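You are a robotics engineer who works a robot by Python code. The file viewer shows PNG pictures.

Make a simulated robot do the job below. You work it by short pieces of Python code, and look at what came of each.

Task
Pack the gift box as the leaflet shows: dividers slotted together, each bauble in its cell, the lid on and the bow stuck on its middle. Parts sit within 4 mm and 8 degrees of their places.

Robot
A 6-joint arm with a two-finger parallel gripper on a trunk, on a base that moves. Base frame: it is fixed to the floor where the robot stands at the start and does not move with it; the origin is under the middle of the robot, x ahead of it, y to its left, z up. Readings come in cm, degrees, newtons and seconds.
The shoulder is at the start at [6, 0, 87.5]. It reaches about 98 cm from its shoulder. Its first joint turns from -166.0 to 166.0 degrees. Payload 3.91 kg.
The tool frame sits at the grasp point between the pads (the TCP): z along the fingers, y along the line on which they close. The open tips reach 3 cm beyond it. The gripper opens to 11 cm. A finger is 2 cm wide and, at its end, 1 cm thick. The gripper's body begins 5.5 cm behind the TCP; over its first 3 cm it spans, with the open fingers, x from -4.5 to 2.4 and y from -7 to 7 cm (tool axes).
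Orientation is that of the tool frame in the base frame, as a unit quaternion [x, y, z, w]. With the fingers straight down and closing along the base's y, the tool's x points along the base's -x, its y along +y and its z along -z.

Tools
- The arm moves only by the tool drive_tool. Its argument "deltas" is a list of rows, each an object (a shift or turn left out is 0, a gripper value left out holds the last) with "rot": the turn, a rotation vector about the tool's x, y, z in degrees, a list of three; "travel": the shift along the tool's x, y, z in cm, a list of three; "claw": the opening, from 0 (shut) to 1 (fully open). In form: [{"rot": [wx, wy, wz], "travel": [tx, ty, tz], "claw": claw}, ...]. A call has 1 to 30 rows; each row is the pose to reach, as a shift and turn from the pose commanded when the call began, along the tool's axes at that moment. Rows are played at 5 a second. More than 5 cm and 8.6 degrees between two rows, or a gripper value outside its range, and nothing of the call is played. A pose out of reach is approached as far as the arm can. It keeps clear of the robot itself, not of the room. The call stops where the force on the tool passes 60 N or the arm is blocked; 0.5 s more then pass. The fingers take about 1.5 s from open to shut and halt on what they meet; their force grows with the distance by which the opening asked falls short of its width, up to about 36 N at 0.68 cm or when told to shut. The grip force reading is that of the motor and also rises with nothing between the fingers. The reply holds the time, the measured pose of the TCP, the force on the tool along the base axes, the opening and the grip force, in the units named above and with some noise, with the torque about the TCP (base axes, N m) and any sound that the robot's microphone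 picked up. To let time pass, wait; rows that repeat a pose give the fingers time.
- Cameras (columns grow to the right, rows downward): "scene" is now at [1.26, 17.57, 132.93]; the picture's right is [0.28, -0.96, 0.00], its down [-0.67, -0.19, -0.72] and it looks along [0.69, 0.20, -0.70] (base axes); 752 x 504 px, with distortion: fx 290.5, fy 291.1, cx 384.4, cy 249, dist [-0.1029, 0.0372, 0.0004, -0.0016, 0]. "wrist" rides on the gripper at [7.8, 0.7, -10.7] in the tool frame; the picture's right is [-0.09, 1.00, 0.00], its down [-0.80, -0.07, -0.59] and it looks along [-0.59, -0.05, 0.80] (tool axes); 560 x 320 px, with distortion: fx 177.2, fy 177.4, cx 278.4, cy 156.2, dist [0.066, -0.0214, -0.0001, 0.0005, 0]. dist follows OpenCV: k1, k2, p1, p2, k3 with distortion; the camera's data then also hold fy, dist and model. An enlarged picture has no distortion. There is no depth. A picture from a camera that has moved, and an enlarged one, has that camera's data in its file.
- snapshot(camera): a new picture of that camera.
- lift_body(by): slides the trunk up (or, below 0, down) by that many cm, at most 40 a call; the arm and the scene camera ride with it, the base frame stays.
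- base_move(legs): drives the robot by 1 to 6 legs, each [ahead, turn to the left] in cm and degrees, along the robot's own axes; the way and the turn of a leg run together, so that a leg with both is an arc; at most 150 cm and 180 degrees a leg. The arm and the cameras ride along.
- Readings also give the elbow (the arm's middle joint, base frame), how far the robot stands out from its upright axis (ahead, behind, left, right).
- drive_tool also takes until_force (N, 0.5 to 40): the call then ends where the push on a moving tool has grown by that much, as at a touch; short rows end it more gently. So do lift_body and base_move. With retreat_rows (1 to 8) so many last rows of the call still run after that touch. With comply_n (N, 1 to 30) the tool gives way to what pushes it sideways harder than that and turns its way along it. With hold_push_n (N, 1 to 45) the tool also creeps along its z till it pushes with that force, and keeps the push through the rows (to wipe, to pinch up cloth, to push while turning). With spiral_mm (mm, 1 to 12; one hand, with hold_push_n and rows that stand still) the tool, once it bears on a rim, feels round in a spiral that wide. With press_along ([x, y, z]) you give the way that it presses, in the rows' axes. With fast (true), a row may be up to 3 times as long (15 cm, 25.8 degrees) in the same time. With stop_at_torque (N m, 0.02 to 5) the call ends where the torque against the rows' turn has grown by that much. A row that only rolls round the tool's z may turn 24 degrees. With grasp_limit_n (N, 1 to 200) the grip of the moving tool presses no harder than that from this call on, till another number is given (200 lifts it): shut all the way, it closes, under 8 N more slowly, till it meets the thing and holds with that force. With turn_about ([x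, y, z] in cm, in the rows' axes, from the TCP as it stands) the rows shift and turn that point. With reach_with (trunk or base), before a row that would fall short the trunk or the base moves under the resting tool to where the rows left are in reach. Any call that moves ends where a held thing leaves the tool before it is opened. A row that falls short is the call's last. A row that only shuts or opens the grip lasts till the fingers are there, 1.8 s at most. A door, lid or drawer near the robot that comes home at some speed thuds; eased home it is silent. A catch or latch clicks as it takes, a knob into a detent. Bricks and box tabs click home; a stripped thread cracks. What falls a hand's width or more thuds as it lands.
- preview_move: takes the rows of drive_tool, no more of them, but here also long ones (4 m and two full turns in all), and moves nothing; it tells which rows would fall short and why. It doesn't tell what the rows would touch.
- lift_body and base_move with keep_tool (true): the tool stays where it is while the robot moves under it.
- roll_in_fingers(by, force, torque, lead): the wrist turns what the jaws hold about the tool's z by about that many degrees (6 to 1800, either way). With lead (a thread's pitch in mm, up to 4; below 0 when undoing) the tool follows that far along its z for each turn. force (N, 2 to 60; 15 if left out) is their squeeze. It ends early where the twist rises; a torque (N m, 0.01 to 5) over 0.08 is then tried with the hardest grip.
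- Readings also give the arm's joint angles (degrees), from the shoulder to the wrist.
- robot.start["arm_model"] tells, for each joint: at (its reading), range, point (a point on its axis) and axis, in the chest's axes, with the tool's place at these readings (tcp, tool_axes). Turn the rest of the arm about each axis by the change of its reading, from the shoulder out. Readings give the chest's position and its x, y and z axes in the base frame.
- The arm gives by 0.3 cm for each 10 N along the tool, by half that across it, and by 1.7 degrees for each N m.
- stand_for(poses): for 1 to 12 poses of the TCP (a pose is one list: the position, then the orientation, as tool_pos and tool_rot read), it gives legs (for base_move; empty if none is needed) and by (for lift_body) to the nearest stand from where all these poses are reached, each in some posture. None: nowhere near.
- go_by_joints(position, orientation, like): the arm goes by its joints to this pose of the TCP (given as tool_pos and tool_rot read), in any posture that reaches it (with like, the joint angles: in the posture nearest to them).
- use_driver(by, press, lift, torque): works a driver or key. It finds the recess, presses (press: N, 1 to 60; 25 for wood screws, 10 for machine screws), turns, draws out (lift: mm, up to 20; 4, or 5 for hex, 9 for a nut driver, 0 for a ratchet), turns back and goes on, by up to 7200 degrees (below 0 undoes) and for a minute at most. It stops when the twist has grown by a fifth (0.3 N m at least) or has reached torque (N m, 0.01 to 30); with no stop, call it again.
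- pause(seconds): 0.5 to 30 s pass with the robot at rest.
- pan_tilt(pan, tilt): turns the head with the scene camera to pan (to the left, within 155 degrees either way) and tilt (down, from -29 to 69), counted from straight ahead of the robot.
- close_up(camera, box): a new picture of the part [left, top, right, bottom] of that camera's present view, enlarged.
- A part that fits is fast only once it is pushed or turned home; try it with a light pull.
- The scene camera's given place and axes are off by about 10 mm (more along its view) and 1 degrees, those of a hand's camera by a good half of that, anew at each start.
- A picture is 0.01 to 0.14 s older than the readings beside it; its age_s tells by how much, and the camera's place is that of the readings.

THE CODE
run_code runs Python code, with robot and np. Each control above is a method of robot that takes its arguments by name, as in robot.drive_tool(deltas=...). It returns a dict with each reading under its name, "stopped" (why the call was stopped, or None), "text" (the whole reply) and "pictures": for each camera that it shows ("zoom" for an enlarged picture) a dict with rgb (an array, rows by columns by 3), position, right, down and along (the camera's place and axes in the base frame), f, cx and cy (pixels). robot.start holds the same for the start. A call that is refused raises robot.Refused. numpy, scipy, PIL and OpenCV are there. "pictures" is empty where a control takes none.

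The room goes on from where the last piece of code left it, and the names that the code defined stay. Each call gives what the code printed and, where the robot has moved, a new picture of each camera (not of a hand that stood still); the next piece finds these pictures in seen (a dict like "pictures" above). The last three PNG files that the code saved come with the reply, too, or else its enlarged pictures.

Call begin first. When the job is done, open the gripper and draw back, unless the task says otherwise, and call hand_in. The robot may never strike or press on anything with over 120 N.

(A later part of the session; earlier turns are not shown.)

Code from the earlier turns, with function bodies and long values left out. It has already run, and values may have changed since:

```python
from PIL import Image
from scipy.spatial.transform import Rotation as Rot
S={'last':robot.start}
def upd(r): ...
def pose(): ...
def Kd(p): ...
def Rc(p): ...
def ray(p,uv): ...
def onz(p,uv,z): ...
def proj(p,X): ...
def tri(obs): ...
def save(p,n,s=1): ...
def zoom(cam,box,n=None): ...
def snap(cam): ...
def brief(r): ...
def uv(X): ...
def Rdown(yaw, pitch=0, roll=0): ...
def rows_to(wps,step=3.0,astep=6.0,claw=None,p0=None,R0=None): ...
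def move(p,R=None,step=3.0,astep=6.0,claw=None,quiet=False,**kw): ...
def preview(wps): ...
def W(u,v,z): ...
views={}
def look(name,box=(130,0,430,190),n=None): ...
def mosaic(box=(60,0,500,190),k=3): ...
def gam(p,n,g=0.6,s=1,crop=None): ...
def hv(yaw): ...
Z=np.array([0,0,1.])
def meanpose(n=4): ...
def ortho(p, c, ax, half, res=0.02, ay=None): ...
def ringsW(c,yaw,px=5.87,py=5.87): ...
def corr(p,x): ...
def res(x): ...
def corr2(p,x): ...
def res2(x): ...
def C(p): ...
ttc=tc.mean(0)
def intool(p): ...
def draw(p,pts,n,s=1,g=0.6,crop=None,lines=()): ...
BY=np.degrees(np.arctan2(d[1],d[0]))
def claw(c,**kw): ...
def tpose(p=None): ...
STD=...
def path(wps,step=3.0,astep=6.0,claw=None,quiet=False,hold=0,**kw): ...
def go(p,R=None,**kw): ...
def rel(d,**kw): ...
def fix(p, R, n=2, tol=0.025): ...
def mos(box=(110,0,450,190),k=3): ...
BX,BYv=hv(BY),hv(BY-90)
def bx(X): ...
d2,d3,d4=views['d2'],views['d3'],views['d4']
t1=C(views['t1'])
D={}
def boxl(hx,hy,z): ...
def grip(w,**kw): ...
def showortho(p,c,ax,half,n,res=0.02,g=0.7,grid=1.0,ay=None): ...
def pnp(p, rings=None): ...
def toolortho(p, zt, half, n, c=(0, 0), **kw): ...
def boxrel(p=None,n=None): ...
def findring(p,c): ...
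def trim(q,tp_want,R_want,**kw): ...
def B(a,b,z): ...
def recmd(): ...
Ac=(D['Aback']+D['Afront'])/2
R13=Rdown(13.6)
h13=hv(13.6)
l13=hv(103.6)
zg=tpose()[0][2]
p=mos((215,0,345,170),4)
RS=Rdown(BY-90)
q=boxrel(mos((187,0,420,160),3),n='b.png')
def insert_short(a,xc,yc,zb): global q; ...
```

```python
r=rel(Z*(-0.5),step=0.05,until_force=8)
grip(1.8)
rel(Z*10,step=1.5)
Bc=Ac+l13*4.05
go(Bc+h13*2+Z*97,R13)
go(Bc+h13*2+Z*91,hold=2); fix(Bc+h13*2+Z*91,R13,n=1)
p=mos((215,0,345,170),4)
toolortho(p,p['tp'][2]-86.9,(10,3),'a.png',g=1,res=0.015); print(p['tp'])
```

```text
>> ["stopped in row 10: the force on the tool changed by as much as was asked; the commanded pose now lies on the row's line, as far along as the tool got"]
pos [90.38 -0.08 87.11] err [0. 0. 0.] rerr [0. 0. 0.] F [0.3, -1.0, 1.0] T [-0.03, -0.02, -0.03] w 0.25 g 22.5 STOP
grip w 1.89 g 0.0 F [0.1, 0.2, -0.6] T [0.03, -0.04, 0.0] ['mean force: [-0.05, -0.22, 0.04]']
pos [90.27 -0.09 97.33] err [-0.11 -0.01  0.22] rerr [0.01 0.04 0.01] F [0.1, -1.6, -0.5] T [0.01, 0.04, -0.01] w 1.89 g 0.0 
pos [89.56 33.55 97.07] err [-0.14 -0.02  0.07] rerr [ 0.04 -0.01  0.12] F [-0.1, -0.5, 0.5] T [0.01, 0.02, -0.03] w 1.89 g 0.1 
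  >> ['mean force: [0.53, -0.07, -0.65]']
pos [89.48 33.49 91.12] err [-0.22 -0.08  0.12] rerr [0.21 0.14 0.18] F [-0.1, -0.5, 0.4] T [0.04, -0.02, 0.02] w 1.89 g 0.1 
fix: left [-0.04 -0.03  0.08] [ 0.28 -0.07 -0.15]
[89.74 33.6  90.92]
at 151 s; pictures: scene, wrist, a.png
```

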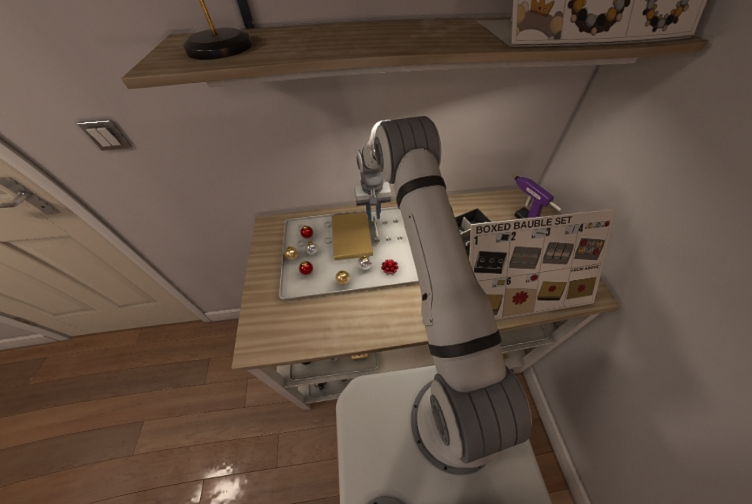

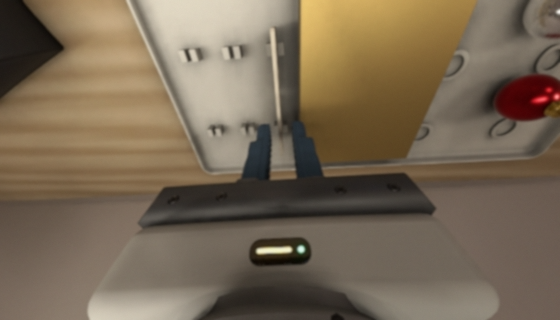

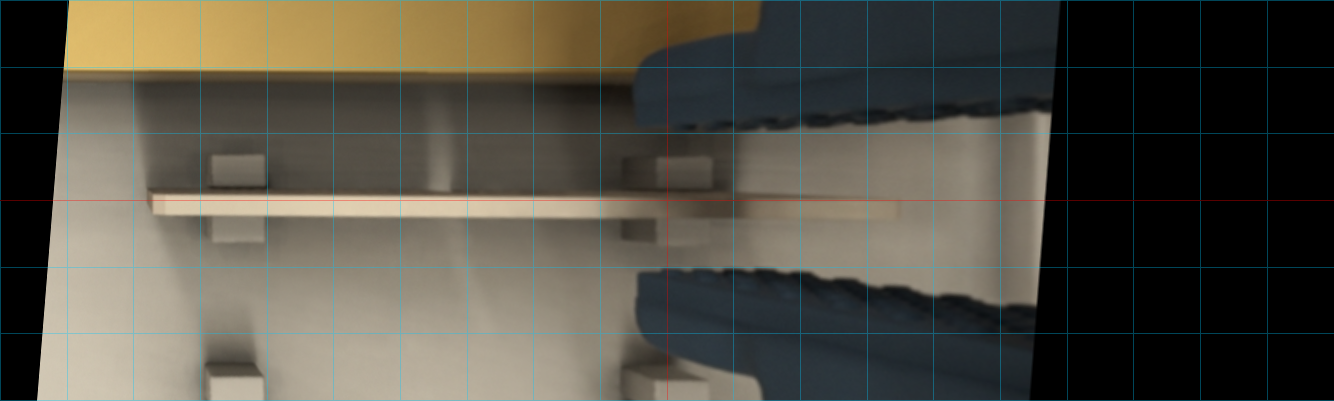

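```python
go(S['cmd'][0]+l13*(-0.16),Rot.from_euler('z',-0.35,degrees=True)*S['cmd'][1],quiet=True)
rel(Z*(-3.45),step=1.0,hold=2,until_force=4)
zg=tpose()[0][2]
grip(0,grasp_limit_n=25)
rel(Z*1.5,step=0.4,hold=2)
rel(Z*8,step=2)
p=mos((215,0,345,170),4)
toolortho(p,zg-86.9,(10,2.5),'b.png',g=1,res=0.015); print(zg)
go(B(2.95,2.09,97),RS)
go(B(2.95,2.09,94.4),RS,step=1,hold=2)
q=boxrel(mos((150,0,420,160),3),n='a.png')
```

```text
>> ['mean force: [0.03, 0.12, 0.2]']
pos [89.79 33.58 87.5 ] err [-0.17  0.09  0.07] rerr [-0.11  0.09  0.2 ] F [-0.6, 1.2, 0.0] T [0.01, -0.02, -0.02] w 1.89 g 0.2 
grip w 0.24 g 21.9 F [0.3, -0.8, -0.9] T [-0.01, -0.04, -0.02] ['mean force: [0.14, -0.33, 0.13]']
  >> ['mean force: [-0.06, -0.07, 0.21]']
pos [89.94 33.46 88.89] err [-0.02 -0.04 -0.04] rerr [-0.21  0.3   0.22] F [-1.0, 0.3, -0.5] T [-0.02, 0.02, 0.04] w 0.24 g 21.8 
pos [89.88 33.4  96.99] err [-0.08 -0.09  0.06] rerr [-0.27  0.27  0.2 ] F [0.0, 0.1, -0.8] T [-0.02, -0.01, 0.0] w 0.24 g 22.1 
87.49798534133421
pos [87.02  4.82 96.91] err [-0.12 -0.05 -0.09] rerr [ 0.26 -0.12  0.21] F [-0.2, 0.8, -0.5] T [0.02, -0.01, 0.01] w 0.24 g 21.9 
  >> ['mean force: [0.16, -0.03, -0.57]']
pos [87.04  4.75 94.28] err [-0.11 -0.12 -0.12] rerr [ 0.18 -0.16  0.16] F [-0.6, 0.0, 0.0] T [0.02, -0.01, -0.03] w 0.24 g 22.3 
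rings 6 rms 0.11 tcp in box [ 3.    1.91 94.34] rot err [ 0.18 -0.1   0.01] dx [ 0.1   0.03 -0.06  0.05 -0.07  0.14]
at 161 s; pictures: scene, wrist, b.png, a.png
```

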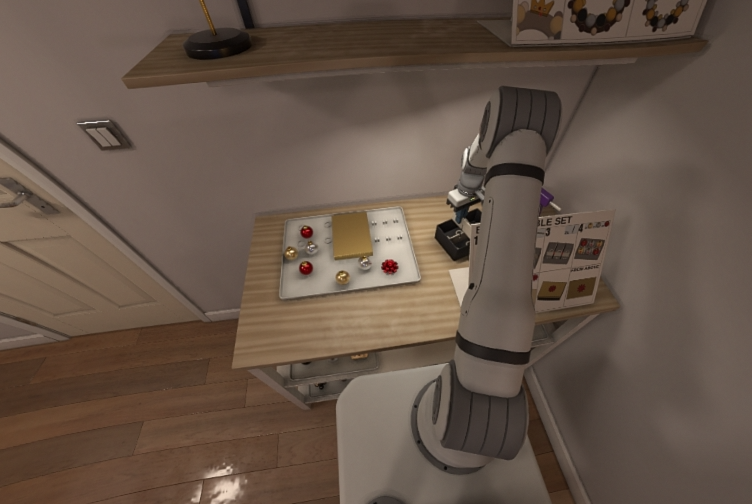

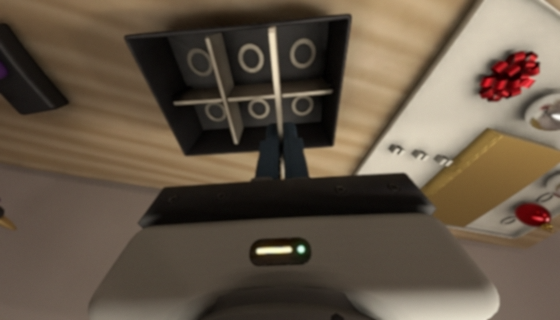

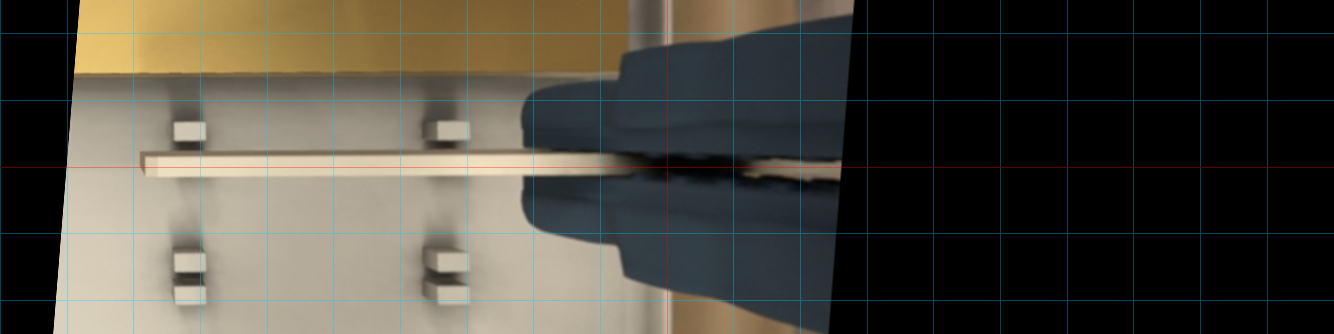

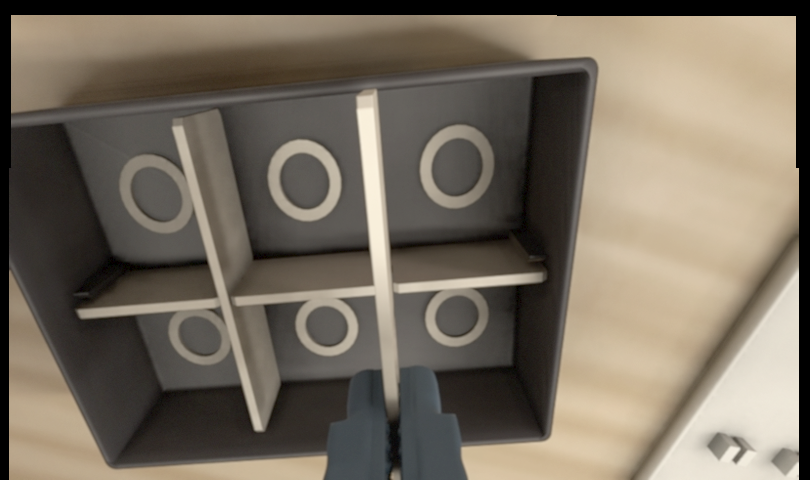

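```python
def insert_short(a,xc,yc,zb):
    global q
    for it in range(2):
        want=B(a,0,89.3)-RS.apply([xc,yc,zb])
        trim(q,want,RS,quiet=True)
        q=boxrel(mos((150,0,420,160),3))
        e=[bx(q['tp']+q['tR'].apply(pt_)) for pt_ in [(xc+5.6,yc,zb),(xc,yc,zb),(xc-5.6,yc,zb)]]; print(e)
        if np.hypot(e[1][0]-a,e[1][1])<0.05: break
    r=rel(Z*(-1.9),step=0.25,until_force=2.5,hold=2)
    if r['stopped']: return r
    q=boxrel(mos((150,0,420,160),3)); e=bx(q['tp']+q['tR'].apply((xc,yc,zb))); print(e)
    if np.hypot(e[0]-a,e[1])>0.05: rel(BX*(a-e[0])-BYv*e[1],hold=1,quiet=True)
    r=rel(Z*(-5.4),step=0.2,until_force=3)
    q=boxrel(mos((150,0,420,160),3),n='a.png'); print(bx(q['tp']+q['tR'].apply((xc,yc,zb))))
    return r
r=insert_short(2.95,2.22,0.03,5.1)
```

```text
rings 6 rms 0.08 tcp in box [ 2.83  2.25 94.39] rot err [ 0.15 -0.03  0.  ] dx [ 0.05  0.03 -0.03  0.04 -0.03  0.06]
[array([ 2.87, -5.56, 89.28]), array([ 2.87,  0.04, 89.29]), array([ 2.87,  5.64, 89.3 ])]
rings 6 rms 0.09 tcp in box [ 2.97  2.27 94.47] rot err [-0.37  0.37  0.01] dx [ 0.03  0.01 -0.07  0.04 -0.04  0.06]
[array([ 2.99, -5.6 , 89.44]), array([ 2.99,  0.  , 89.39]), array([ 2.99,  5.6 , 89.34])]
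  >> ['mean force: [-0.6, 0.13, 0.4]']
pos [87.3   5.04 92.57] err [-0.07  0.01  0.  ] rerr [-0.17  0.17  0.25] F [-0.7, 0.0, -0.4] T [-0.02, -0.01, 0.0] w 0.24 g 21.5 
rings 6 rms 0.13 tcp in box [ 2.96  2.3  92.56] rot err [-0.46  0.38  0.03] dx [-0.03 -0.    0.    0.06 -0.07  0.2 ]
[ 2.98  0.03 87.48]
  >> ["stopped in row 27: the force on the tool changed by as much as was asked; the commanded pose now lies on the row's line, as far along as the tool got"]
pos [87.4   5.04 87.34] err [0. 0. 0.] rerr [0. 0. 0.] F [-0.5, -0.8, 0.3] T [0.0, 0.0, 0.0] w 0.24 g 22.6 STOP
rings 5 rms 0.08 tcp in box [ 3.01  2.29 87.37] rot err [-0.5   0.45  0.11] dx [ 0.05 -0.06 -0.09  0.04 -0.06  0.02]
[ 3.02  0.01 82.29]
at 170 s; pictures: scene, wrist, a.png
```

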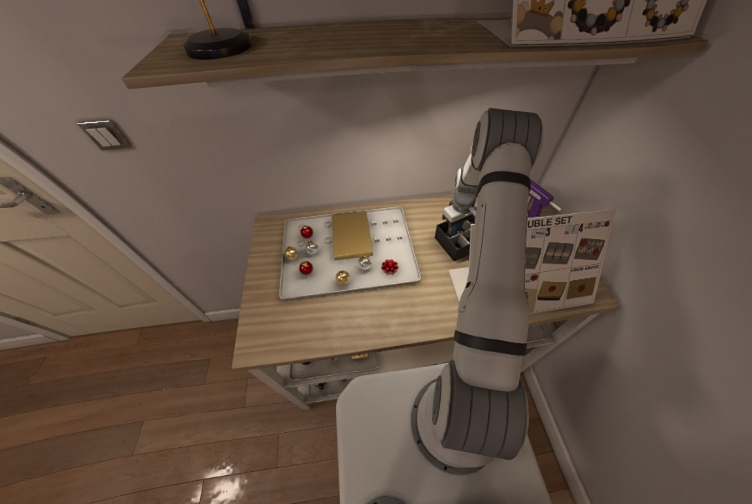

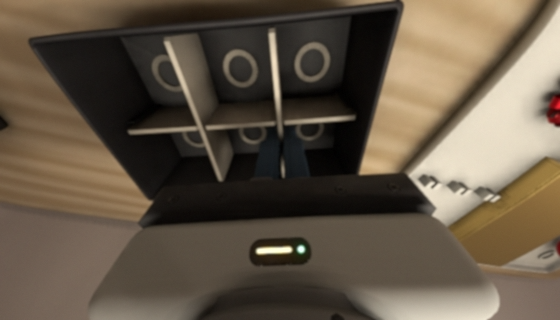

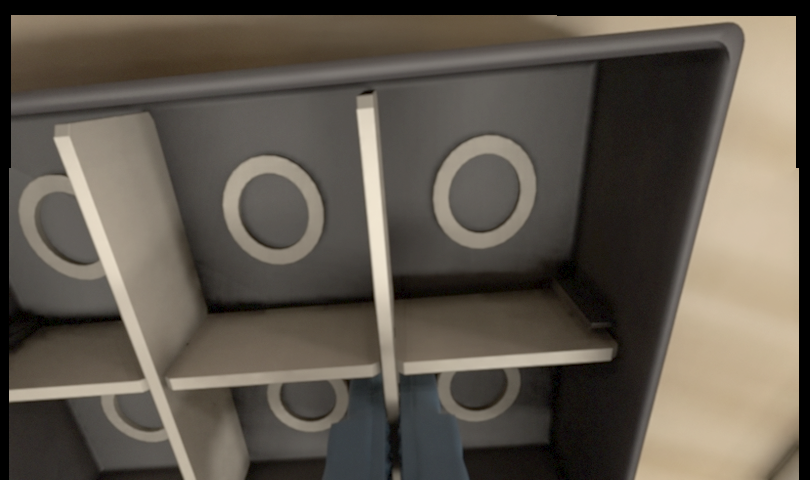

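```python
r=rel(Z*(-0.5),step=0.05,until_force=8)
grip(1.8)
rel(Z*10,step=1.5)
go(B(0,2,98),RS,claw=1,hold=6)
q=boxrel(mos((150,0,410,150),4))
showortho(q,B(0,0,86.9),BX,(9.5,6.5),'a.png',res=0.02,g=.7)
go(W(81,22,100),R13,hold=2); views['k1']=p=mos((110,0,450,150),3); gam(p,'b.png',g=.9)
go(W(88,37,100),R13,hold=2); views['k2']=p=mos((110,0,450,150),3); gam(p,'c.png',g=.9)
```

```text
>> ["stopped in row 10: the force on the tool changed by as much as was asked; the commanded pose now lies on the row's line, as far along as the tool got"]
pos [87.28  4.96 87.27] err [0. 0. 0.] rerr [0. 0. 0.] F [-1.5, 0.3, 0.8] T [0.05, 0.0, -0.01] w 0.24 g 21.8 STOP
grip w 1.86 g 0.1 F [-0.2, 0.3, -0.2] T [0.01, 0.02, -0.01] ['mean force: [0.14, -0.1, 0.95]']
pos [87.33  4.97 97.34] err [0.04 0.01 0.07] rerr [ 0.11  0.03 -0.01] F [-1.2, -0.3, -0.3] T [0.01, 0.02, 0.01] w 1.86 g 0.2 
  >> ['mean force: [0.23, 0.01, 0.03]']
pos [88.66  2.31 98.04] err [ 0.01 -0.02  0.04] rerr [ 0.22 -0.05  0.  ] F [-0.2, 0.6, -0.3] T [0.0, -0.03, 0.0] w 11.02 g 0.0 
rings 6 rms 0.09 tcp in box [ 0.    1.85 97.98] rot err [ 0.21  0.   -0.06] dx [ 0.01 -0.14 -0.04  0.06 -0.03  0.06]
  >> ['mean force: [-0.6, 0.58, -0.36]']
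pos [ 73.85  39.73 100.08] err [-0.12  0.07  0.08] rerr [ 0.08 -0.13 -0.01] F [-0.2, -0.6, 0.5] T [0.01, 0.0, -0.03] w 11.02 g 0.0 
  >> ['mean force: [0.17, 0.32, -0.11]']
pos [ 77.38  55.84 100.03] err [-0.04 -0.01  0.03] rerr [ 0.11  0.02 -0.06] F [-0.5, 0.1, 0.0] T [-0.01, -0.03, -0.02] w 11.02 g 0.1
at 182 s; pictures: scene, wrist, a.png, b.png, c.png
```

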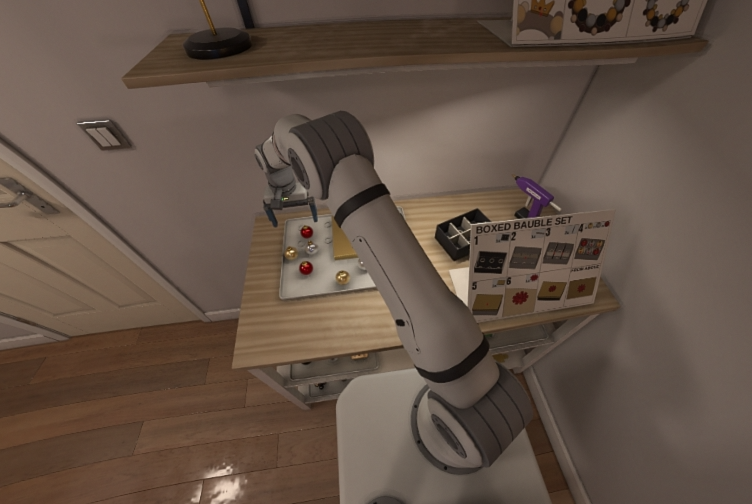

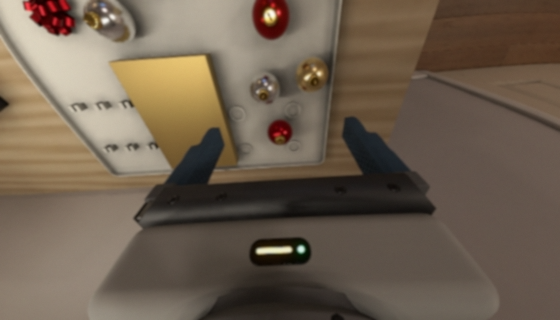

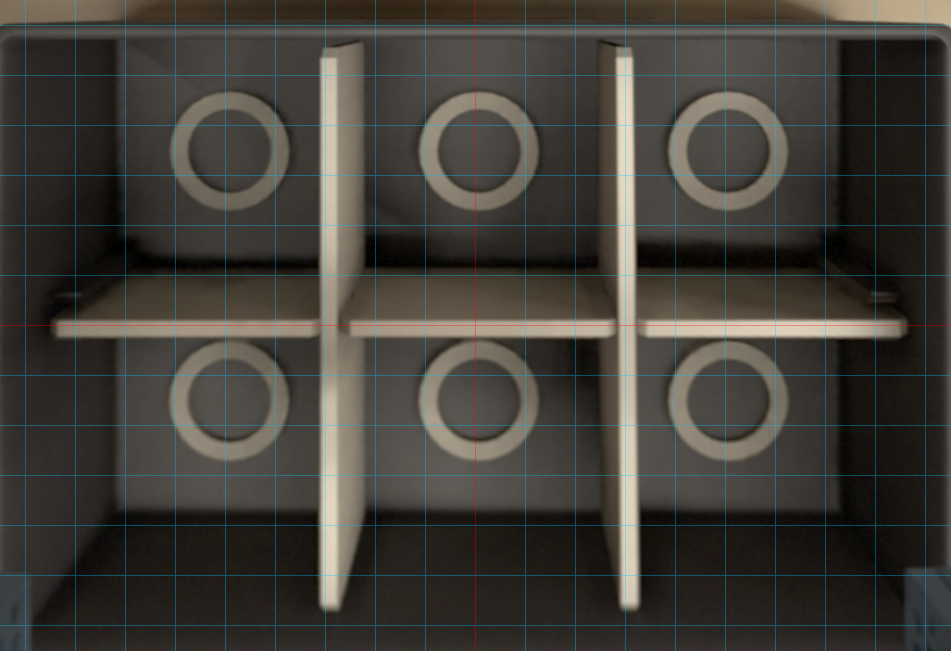

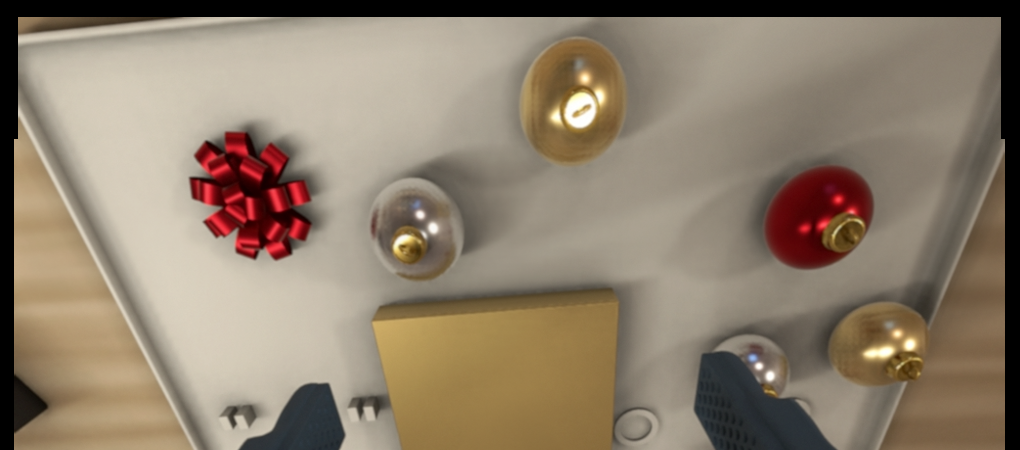

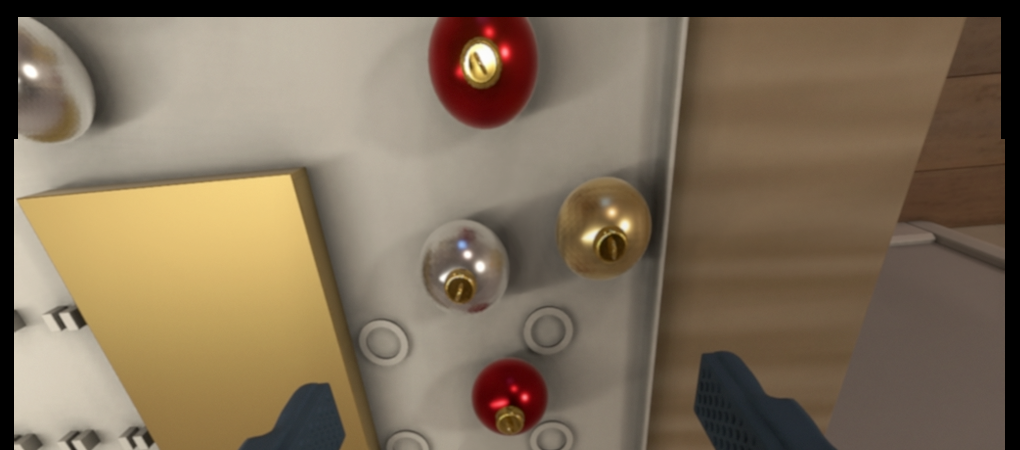

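```python
preview([(W(68,24.6,98),Rdown(13.6,35)),(W(68,24.6,90),Rdown(13.6,35))])
go(W(70,24.6,99),R13)
go(W(68,24.6,97),Rdown(13.6,35))
go(W(69,24.6,89.5),Rdown(13.6,35),hold=2)
views['k3']=p=mos((130,40,430,185),4); gam(p,'a.png',g=.8)
views['k3z']=p=mos((232,85,325,185),6); gam(p,'b.png',g=.8,s=1.5)
```

```text
would fall short: row 2 (row 2: joint 6 at its end (1 is at the shoulder); short by 3.8 cm and 0.0 degrees; another posture of the arm reaches the last pose; with reach_with the robot looks for a place from which the rows are in reach)
pos [62.73 39.78 99.02] err [0.05 0.07 0.02] rerr [ 0.22 -0.14 -0.03] F [-0.8, 1.0, -0.1] T [-0.05, 0.04, 0.03] w 11.02 g 0.0 
pos [60.56 39.29 96.98] err [-0.16  0.02 -0.02] rerr [ 0.28  0.07 -0.2 ] F [-0.6, -0.4, 0.5] T [-0.01, 0.02, -0.01] w 11.02 g 0.2 
  >> ['out of reach, approached as far as the arm can: row 2 (row 2: joint 6 at its end (1 is at the shoulder); short by 1.0 cm and 1.0 degrees)']
pos [61.34 39.5  93.2 ] err [0. 0. 0.] rerr [0. 0. 0.] F [0.4, -0.2, -0.7] T [0.01, -0.03, -0.04] w 11.02 g 0.1
at 187 s; pictures: scene, wrist, a.png, b.png
```

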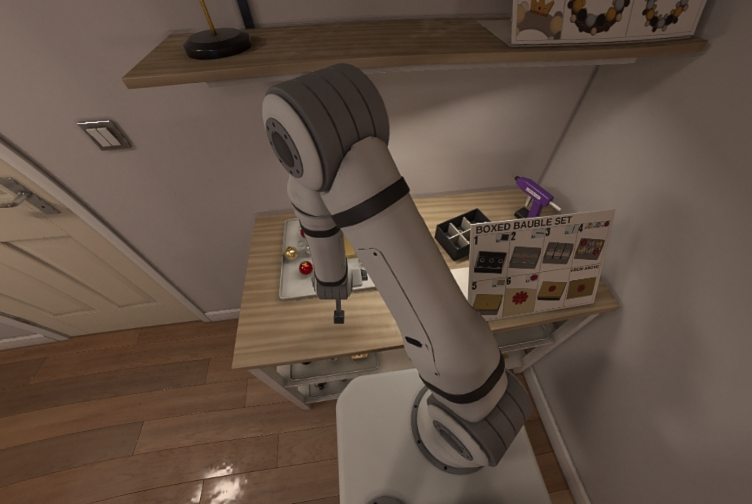

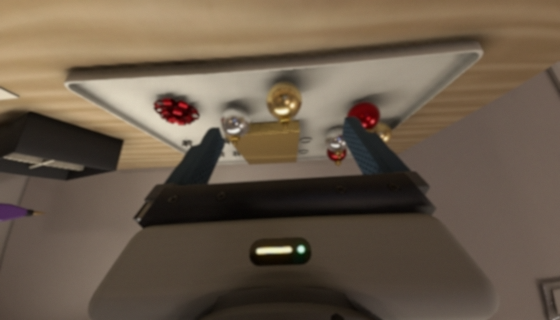

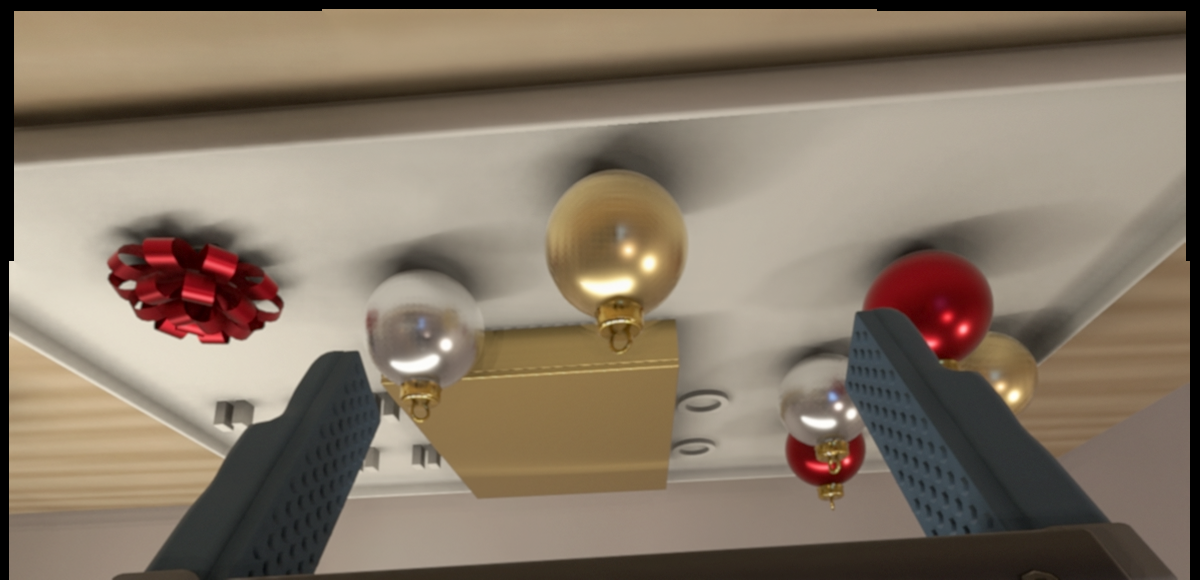

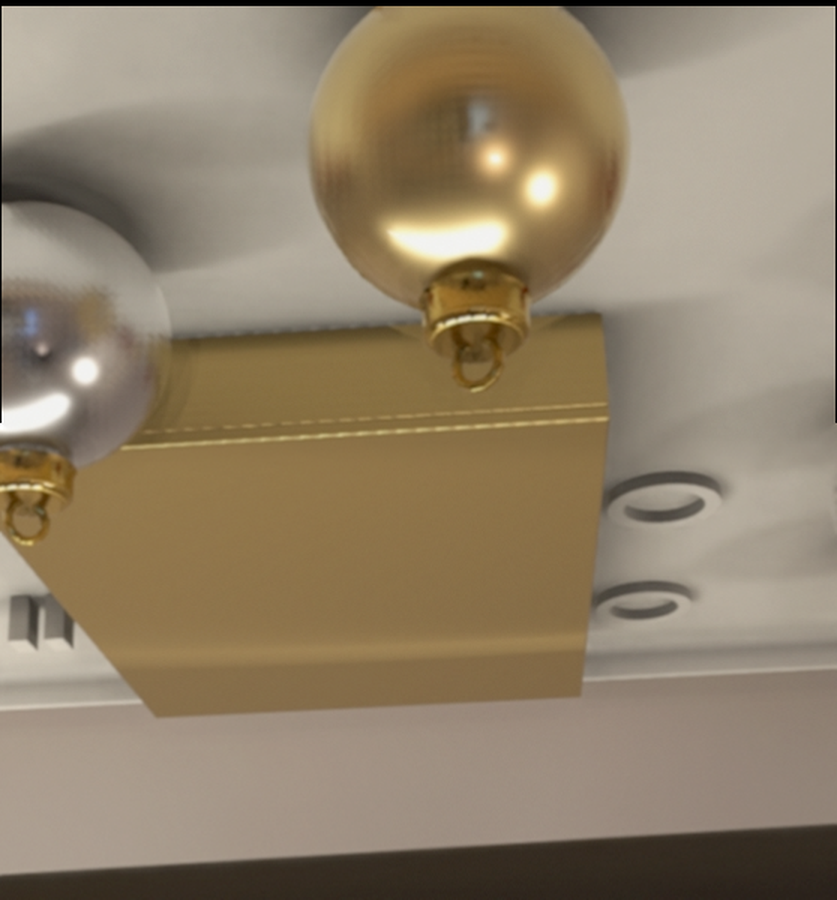

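```python
k1,k2,k3,k3z=[views[k] for k in ('k1','k2','k3','k3z')]
def sph(p,l,r_,t,b_):
    # rough sphere ray and half angle from left/right/top/bottom extreme points
    vs=np.array([ray(p,u_)[1] for u_ in (l,r_,t,b_)]); n=np.linalg.lstsq(vs,np.ones(4),rcond=None)[0]
    return n/np.linalg.norm(n),np.arccos(1/np.linalg.norm(n))
def tri2(rs):
    A=np.zeros((3,3));b=np.zeros(3)
    for o,v in rs: M=np.eye(3)-np.outer(v,v);A+=M;b+=M@o
    return np.linalg.solve(A,b)
n1,a1=sph(k1,(519,103),(628,100),(578,37),(572,166)); n3,a3=sph(k3,(546,245),(688,243),(617,169),(660,305))
X=tri2([(k1['position'],n1),(k3['position'],n3)]); print('gold centre',X,np.linalg.norm(X-k1['position'])*np.sin(a1),np.linalg.norm(X-k3['position'])*np.sin(a3))
Xc,e=tri([(k1,(580,109)),(k3z,(477.5,338))]); print('cap top',Xc,e)
dist=np.linalg.norm(Xc-k3z['position']); print('cap dia',np.linalg.norm(ray(k3z,(425,333))[1]-ray(k3z,(530,327))[1])*dist)
def onvert(p,u_,X0):
    o,v=ray(p,u_); t=((X0-o)[:2]@v[:2])/(v[:2]@v[:2]); return o+t*v
print('loop top',onvert(k3z,(477,392),Xc))
dirc=(k3z['position']-Xc);dirc[2]=0;dirc/=np.linalg.norm(dirc)
print('cap near top/bottom',onvert(k3z,(477,310),Xc+dirc*.7),onvert(k3z,(477,260),Xc+dirc*.7))
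for k,o in {'lidFL':[(k1,(616,303)),(k2,(291,175)),(k3z,(608,420))],'lidFLb':[(k1,(613,289)),(k2,(303,167)),(k3z,(600,313))],'lidFR':[(k1,(373,323)),(k2,(17,200)),(k3,(382,381))],'lidBL':[(k3z,(581,697)),(t1,(974,440))],'lidBR':[(k3z,(157,717)),(d2,(703,494)),(d4,(311,517))]}.items():
    X,e=tri(o); D[k]=X; print(k,X,uv(X),e)
caps={'goldF':[(k1,(580,109)),(k3z,(477.5,338))],'silF':[(k1,(408,245)),(k3,(420,403))],'redF':[(k1,(846,235)),(k2,(481,63))],'goldL':[(k1,(907,368)),(k2,(611,247))],'silB':[(k2,(459,289)),(k3,(834,457)),(t1,(1246,214))],'redB':[(k2,(510,422)),(k3,(832,494)),(t1,(1201,358))]}
for k,o in caps.items():
    X,e=tri(o); D[k]=X; print(k,X,uv(X),e)
```

```text
gold centre [66.66 41.18 84.75] 2.2349790933751477 2.2222841382084257
cap top [66.02 42.34 90.31] [1.56, 1.56]
cap dia 1.917687317670105
loop top [65.49 43.69 91.54]
cap near top/bottom [64.79 43.55 90.24] [64.75 43.63 89.26]
lidFL [72.83 46.93 89.43] [81.52 29.34 89.43] [2.73, 0.86, 2.83]
lidFLb [72.93 46.98 86.76] [81.63 29.37 86.76] [2.44, 0.95, 2.95]
lidFR [77.62 32.92 84.71] [83.04 14.62 84.71] [0.09, 0.03, 0.07]
lidBL [87.15 49.66 93.15] [96.09 28.78 93.15] [5.62, 5.62]
lidBR [92.85 35.49 93.54] [98.46 13.7  93.54] [4.59, 1.59, 3.38]
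goldF [66.02 42.34 90.31] [73.85 26.4  90.31] [1.56, 1.56]
silF [72.47 35.   87.83] [78.49 17.8  87.83] [0.06, 0.06]
redF [69.27 53.47 87.56] [79.52 36.52 87.56] [0.07, 0.07]
goldL [74.61 59.83 87.58] [86.16 41.52 87.58] [0.12, 0.12]
silB [77.46 53.54 87.67] [87.51 34.75 87.67] [0.07, 0.07, 0.08]
redB [84.15 56.96 87.56] [94.81 36.57 87.56] [0.05, 0.03, 0.03]
at 187 s; pictures: none, as the robot has not moved
```

```python
h=lambda a,b:((a+.5)/1.5-.5,(b+.5)/1.5-.5)
Xc,e=tri([(k1,(580,109)),(k3z,h(477.5,338))]); print('cap top',Xc,e); D['goldF']=Xc
dist=np.linalg.norm(Xc-k3z['position']); print('cap dia',np.linalg.norm(ray(k3z,h(425,333))[1]-ray(k3z,h(530,327))[1])*dist)
print('loop top',onvert(k3z,h(477,392),Xc))
dirc=(k3z['position']-Xc);dirc[2]=0;dirc/=np.linalg.norm(dirc)
print('cap near top/bottom',onvert(k3z,h(477,310),Xc+dirc*.7),onvert(k3z,h(477,260),Xc+dirc*.7))
for k,o in {'lidFL':[(k1,(616,303)),(k2,(291,175)),(k3z,h(608,420))],'lidFLb':[(k1,(613,289)),(k2,(303,167)),(k3z,h(600,313))],'lidBL':[(k3z,h(581,697)),(t1,(974,440))],'lidBR':[(k3z,h(157,717)),(d2,(703,494)),(d4,(311,517))],'trayFL':[(k3,(0,0))]}.items():
    if len(o)<2: continue
    X,e=tri(o); D[k]=X; print(k,X,uv(X),e)
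go(W(72,24.6,98),R13)
```

```text
cap top [66.63 41.15 87.69] [0.03, 0.03]
cap dia 1.3932030122264358
loop top [66.64 41.09 88.47]
cap near top/bottom [65.95 40.98 87.66] [65.94 41.01 86.93]
lidFL [74.59 45.41 84.76] [82.89 27.47 84.76] [0.08, 0.07, 0.05]
lidFLb [74.55 45.42 82.61] [82.86 27.49 82.61] [0.14, 0.1, 0.07]
lidBL [92.24 49.57 85.11] [101.02  27.55  85.11] [0.04, 0.04]
lidBR [95.58 37.08 84.94] [101.47  14.63  84.94] [0.17, 0.11, 0.27]
pos [64.59 40.29 97.97] err [-0.03  0.12 -0.03] rerr [ 0.36  0.4  -0.04] F [-0.1, 0.4, -0.4] T [-0.03, 0.01, 0.0] w 11.02 g 0.2
at 189 s; pictures: scene, wrist
```

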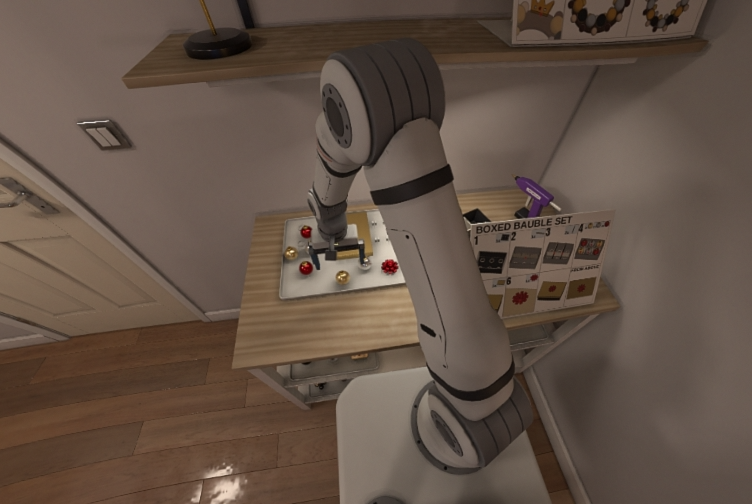

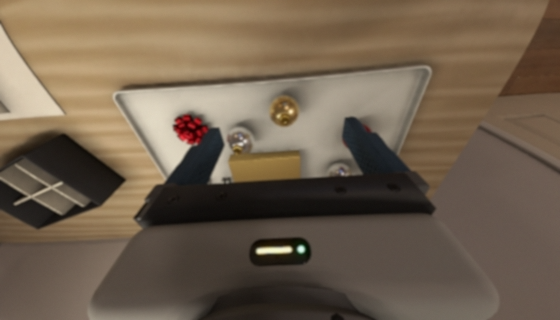

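```python
z=zoom('scene',[560,215,625,268]); gam(z,'a.png',g=.6,s=1.5)
z=zoom('scene',[500,270,610,320]); gam(z,'b.png',g=.6,s=1.5)
ims=[]
for k,p in (('goldF',k1),('silF',k1),('redF',k2),('goldL',k2),('silB',k2),('redB',k2)):
    ims.append(ortho(p,np.array([D[k][0],D[k][1],88.1]),np.array([1.,0,0]),1.2,0.01)[0])
Image.fromarray(np.hstack(ims)).save('c.png')
```

```text
at 189 s; pictures: a.png, b.png, c.png
```

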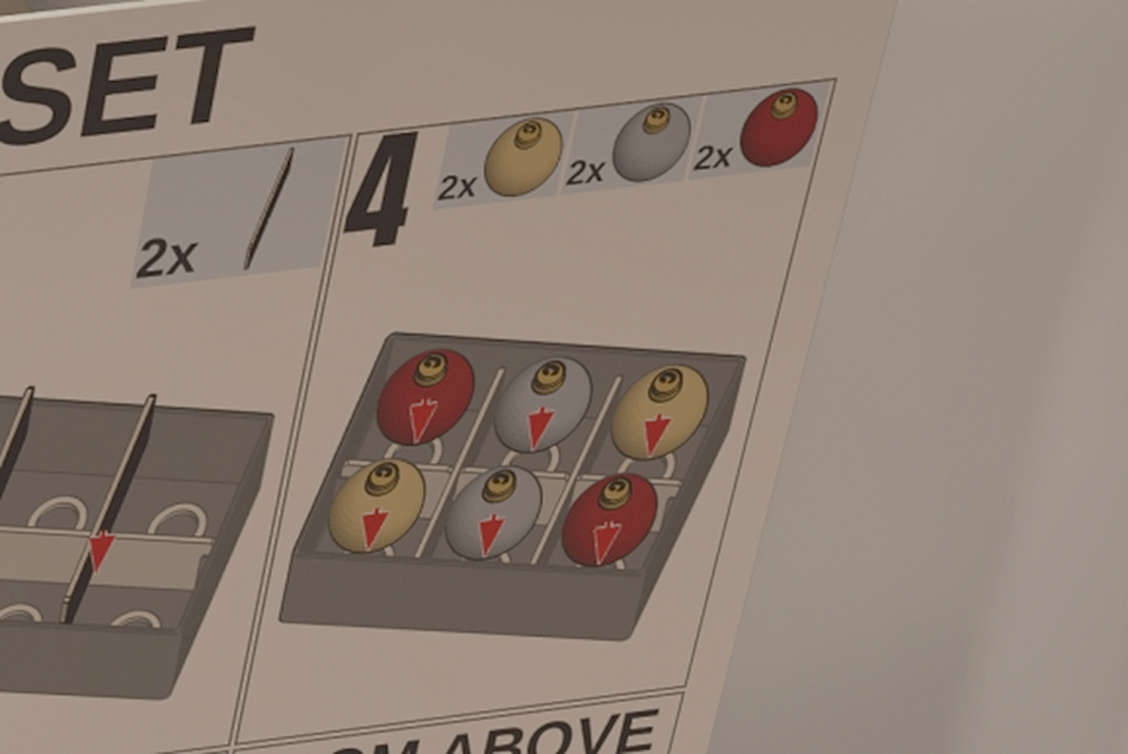

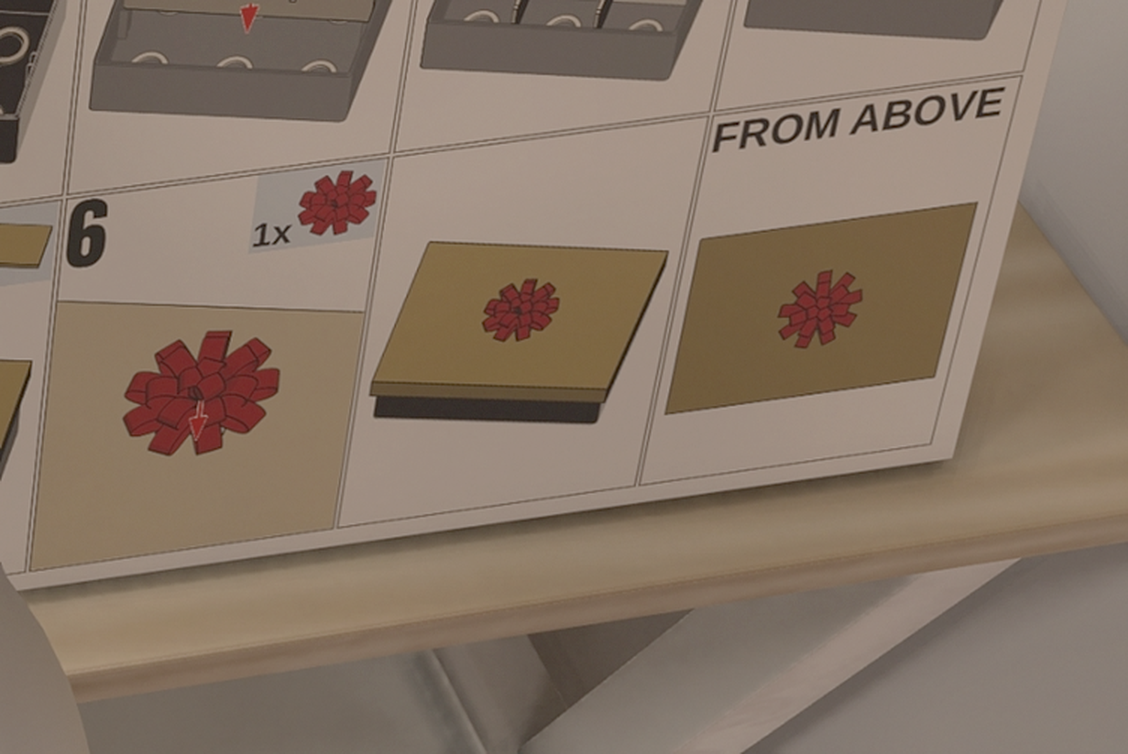

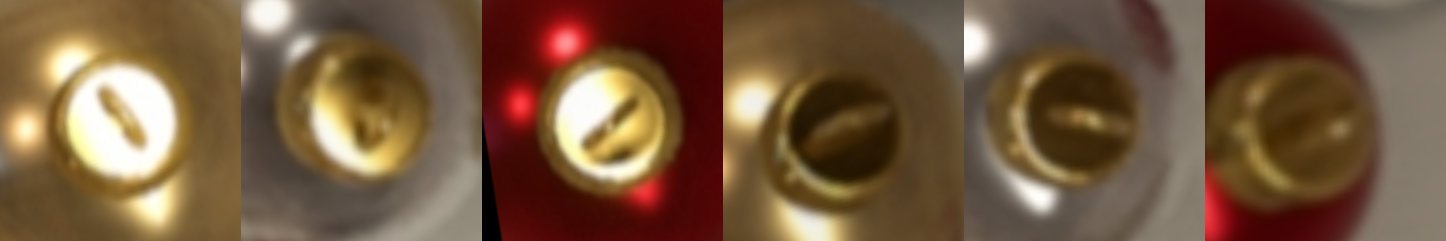

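```python
ims=[];tops={}
for k,yaw in (('goldF',13),('silF',13),('redF',13),('goldL',13),('silB',-40),('redB',-70)):
    c=np.array([D[k][0],D[k][1],0]); R=Rdown(yaw)
    go(c-R.apply([7.6,0.48,0])+Z*95.5,R,hold=2,astep=8,quiet=True)
    p=mos((232,0,325,53),6); tops[k]=p
    ims.append(showortho(p,c+Z*87.65,np.array([1.,0,0]),1.2,None,res=0.006,g=.8,grid=.5))
Image.fromarray(np.vstack([np.hstack(ims[:3]),np.hstack(ims[3:])])).save('a.png')
```

```text
>> ['mean force: [0.44, -0.1, -0.14]']
  >> ['mean force: [0.11, -0.35, 0.05]']
  >> ['mean force: [0.09, -0.13, 0.34]']
  >> ['mean force: [0.03, 0.1, 0.36]']
  >> ['mean force: [0.02, -0.77, -0.27]']
  >> ['mean force: [-0.08, 0.16, -0.35]']
at 198 s; pictures: scene, wrist, a.png
```

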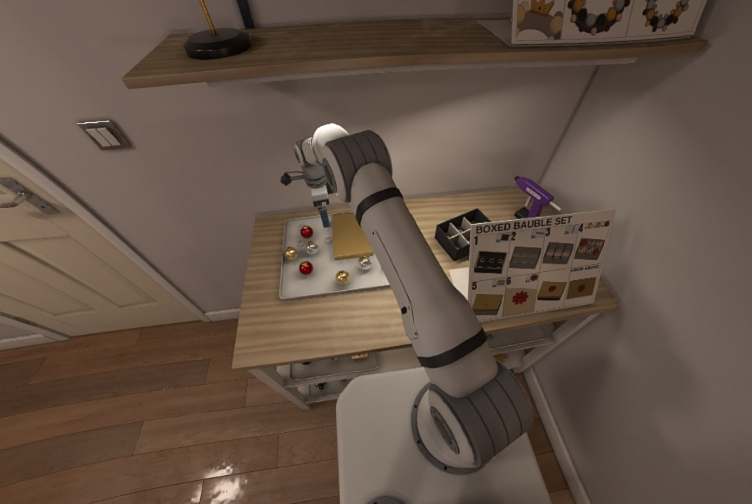

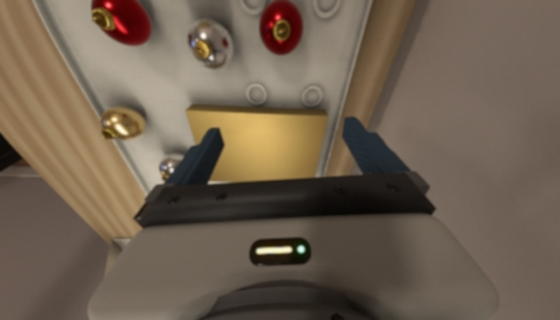

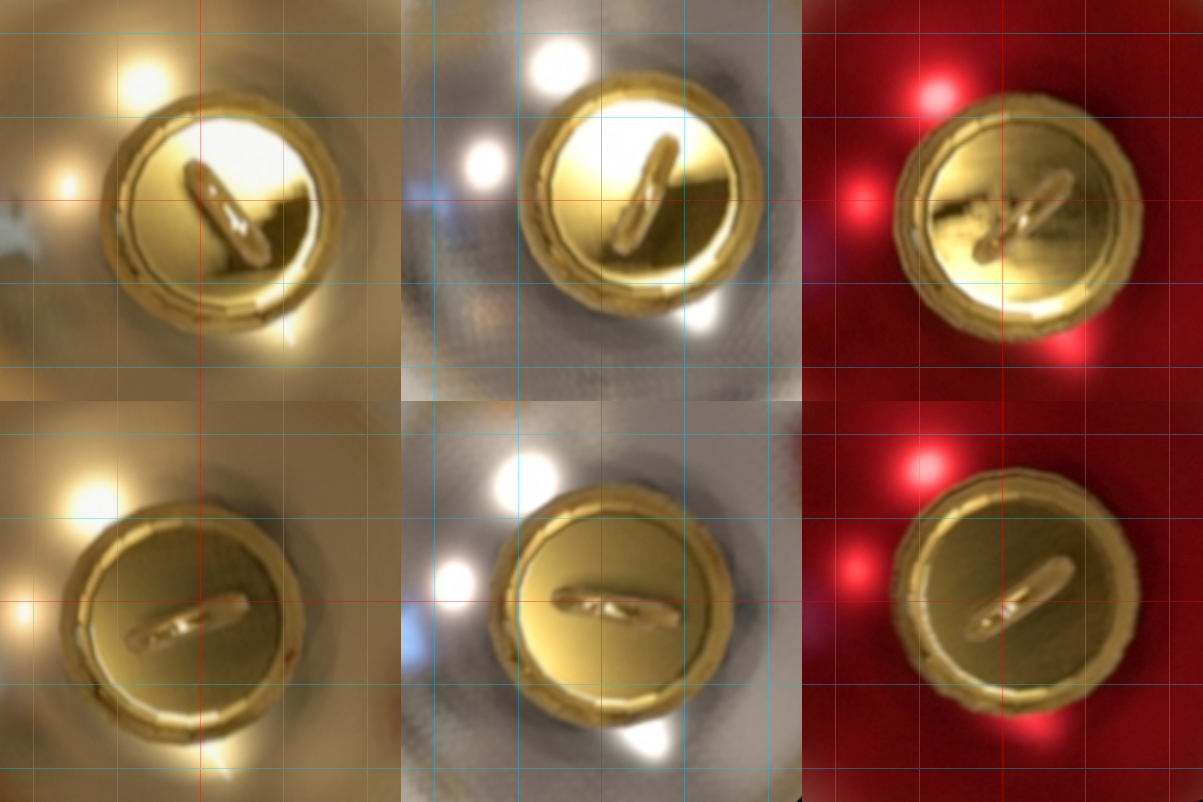

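```python
STD=STD+('mean force',)
BA={}
for k,dx,dy,L in (('goldF',.14,-.07,125.5),('silF',.25,.04,66),('redF',.11,-.1,43),('goldL',-.1,-.13,19.5),('silB',.07,-.03,-8.4),('redB',.1,.05,34.7)):
    BA[k]=(np.array([D[k][0]+dx*.8,D[k][1]+dy*.8,0]),L)
def circ(c,r,n=40,a=np.array([1.,0,0]),b=np.array([0,1.,0])): return [np.array(c)+r*(a*np.cos(t)+b*np.sin(t)) for t in np.linspace(0,2*np.pi,n+1)]
def silh(o,c,r):
    d=np.array(c)-o; L=np.linalg.norm(d); d/=L; a=np.cross(d,[0,1,0]); a/=np.linalg.norm(a); b=np.cross(d,a)
    return circ(np.array(c)-d*r*r/L,r*np.sqrt(1-(r/L)**2),60,a,b)
def approach(k,g):
    c=BA[k][0]; R=Rdown(g)
    go([*S['cmd'][0][:2],98],quiet=True)
    go(c+Z*98,R,astep=8,claw=2.8/11,quiet=True); go(c+Z*92.5,R,hold=3,quiet=True)
    tp,tR=tpose(); S['off']=0.6*(S['cmd'][0]-tp)
    dR=R*tR.inv()
    go(c+Z*90.02+S['off']-R.apply([0,.04,0]),Rot.from_rotvec(dR.as_rotvec()*.6)*S['cmd'][1],step=.5,hold=2,until_force=3)
    return capview('a.png')
def capview(n,zc=None):
    p=mos((232,70,325,176),6); pt=intool(p)
    zt=p['tp'][2]-87.65 if zc is None else zc
    draw(pt,[],n,s=1.5,g=.8,lines=[circ((0,.04,zt),.66),silh(ttc,(0,.04,zt+2.95),2.23)]); return p
p=approach('goldF',20)
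```

```text
pos [66.73 40.97 89.87] err [ 0.05  0.03 -0.22] rerr [0.34 0.33 0.17] F [-0.2, 1.3, 0.2] T [0.04, 0.01, -0.01] w 2.77 g 0.1
at 205 s; pictures: scene, wrist, a.png
```

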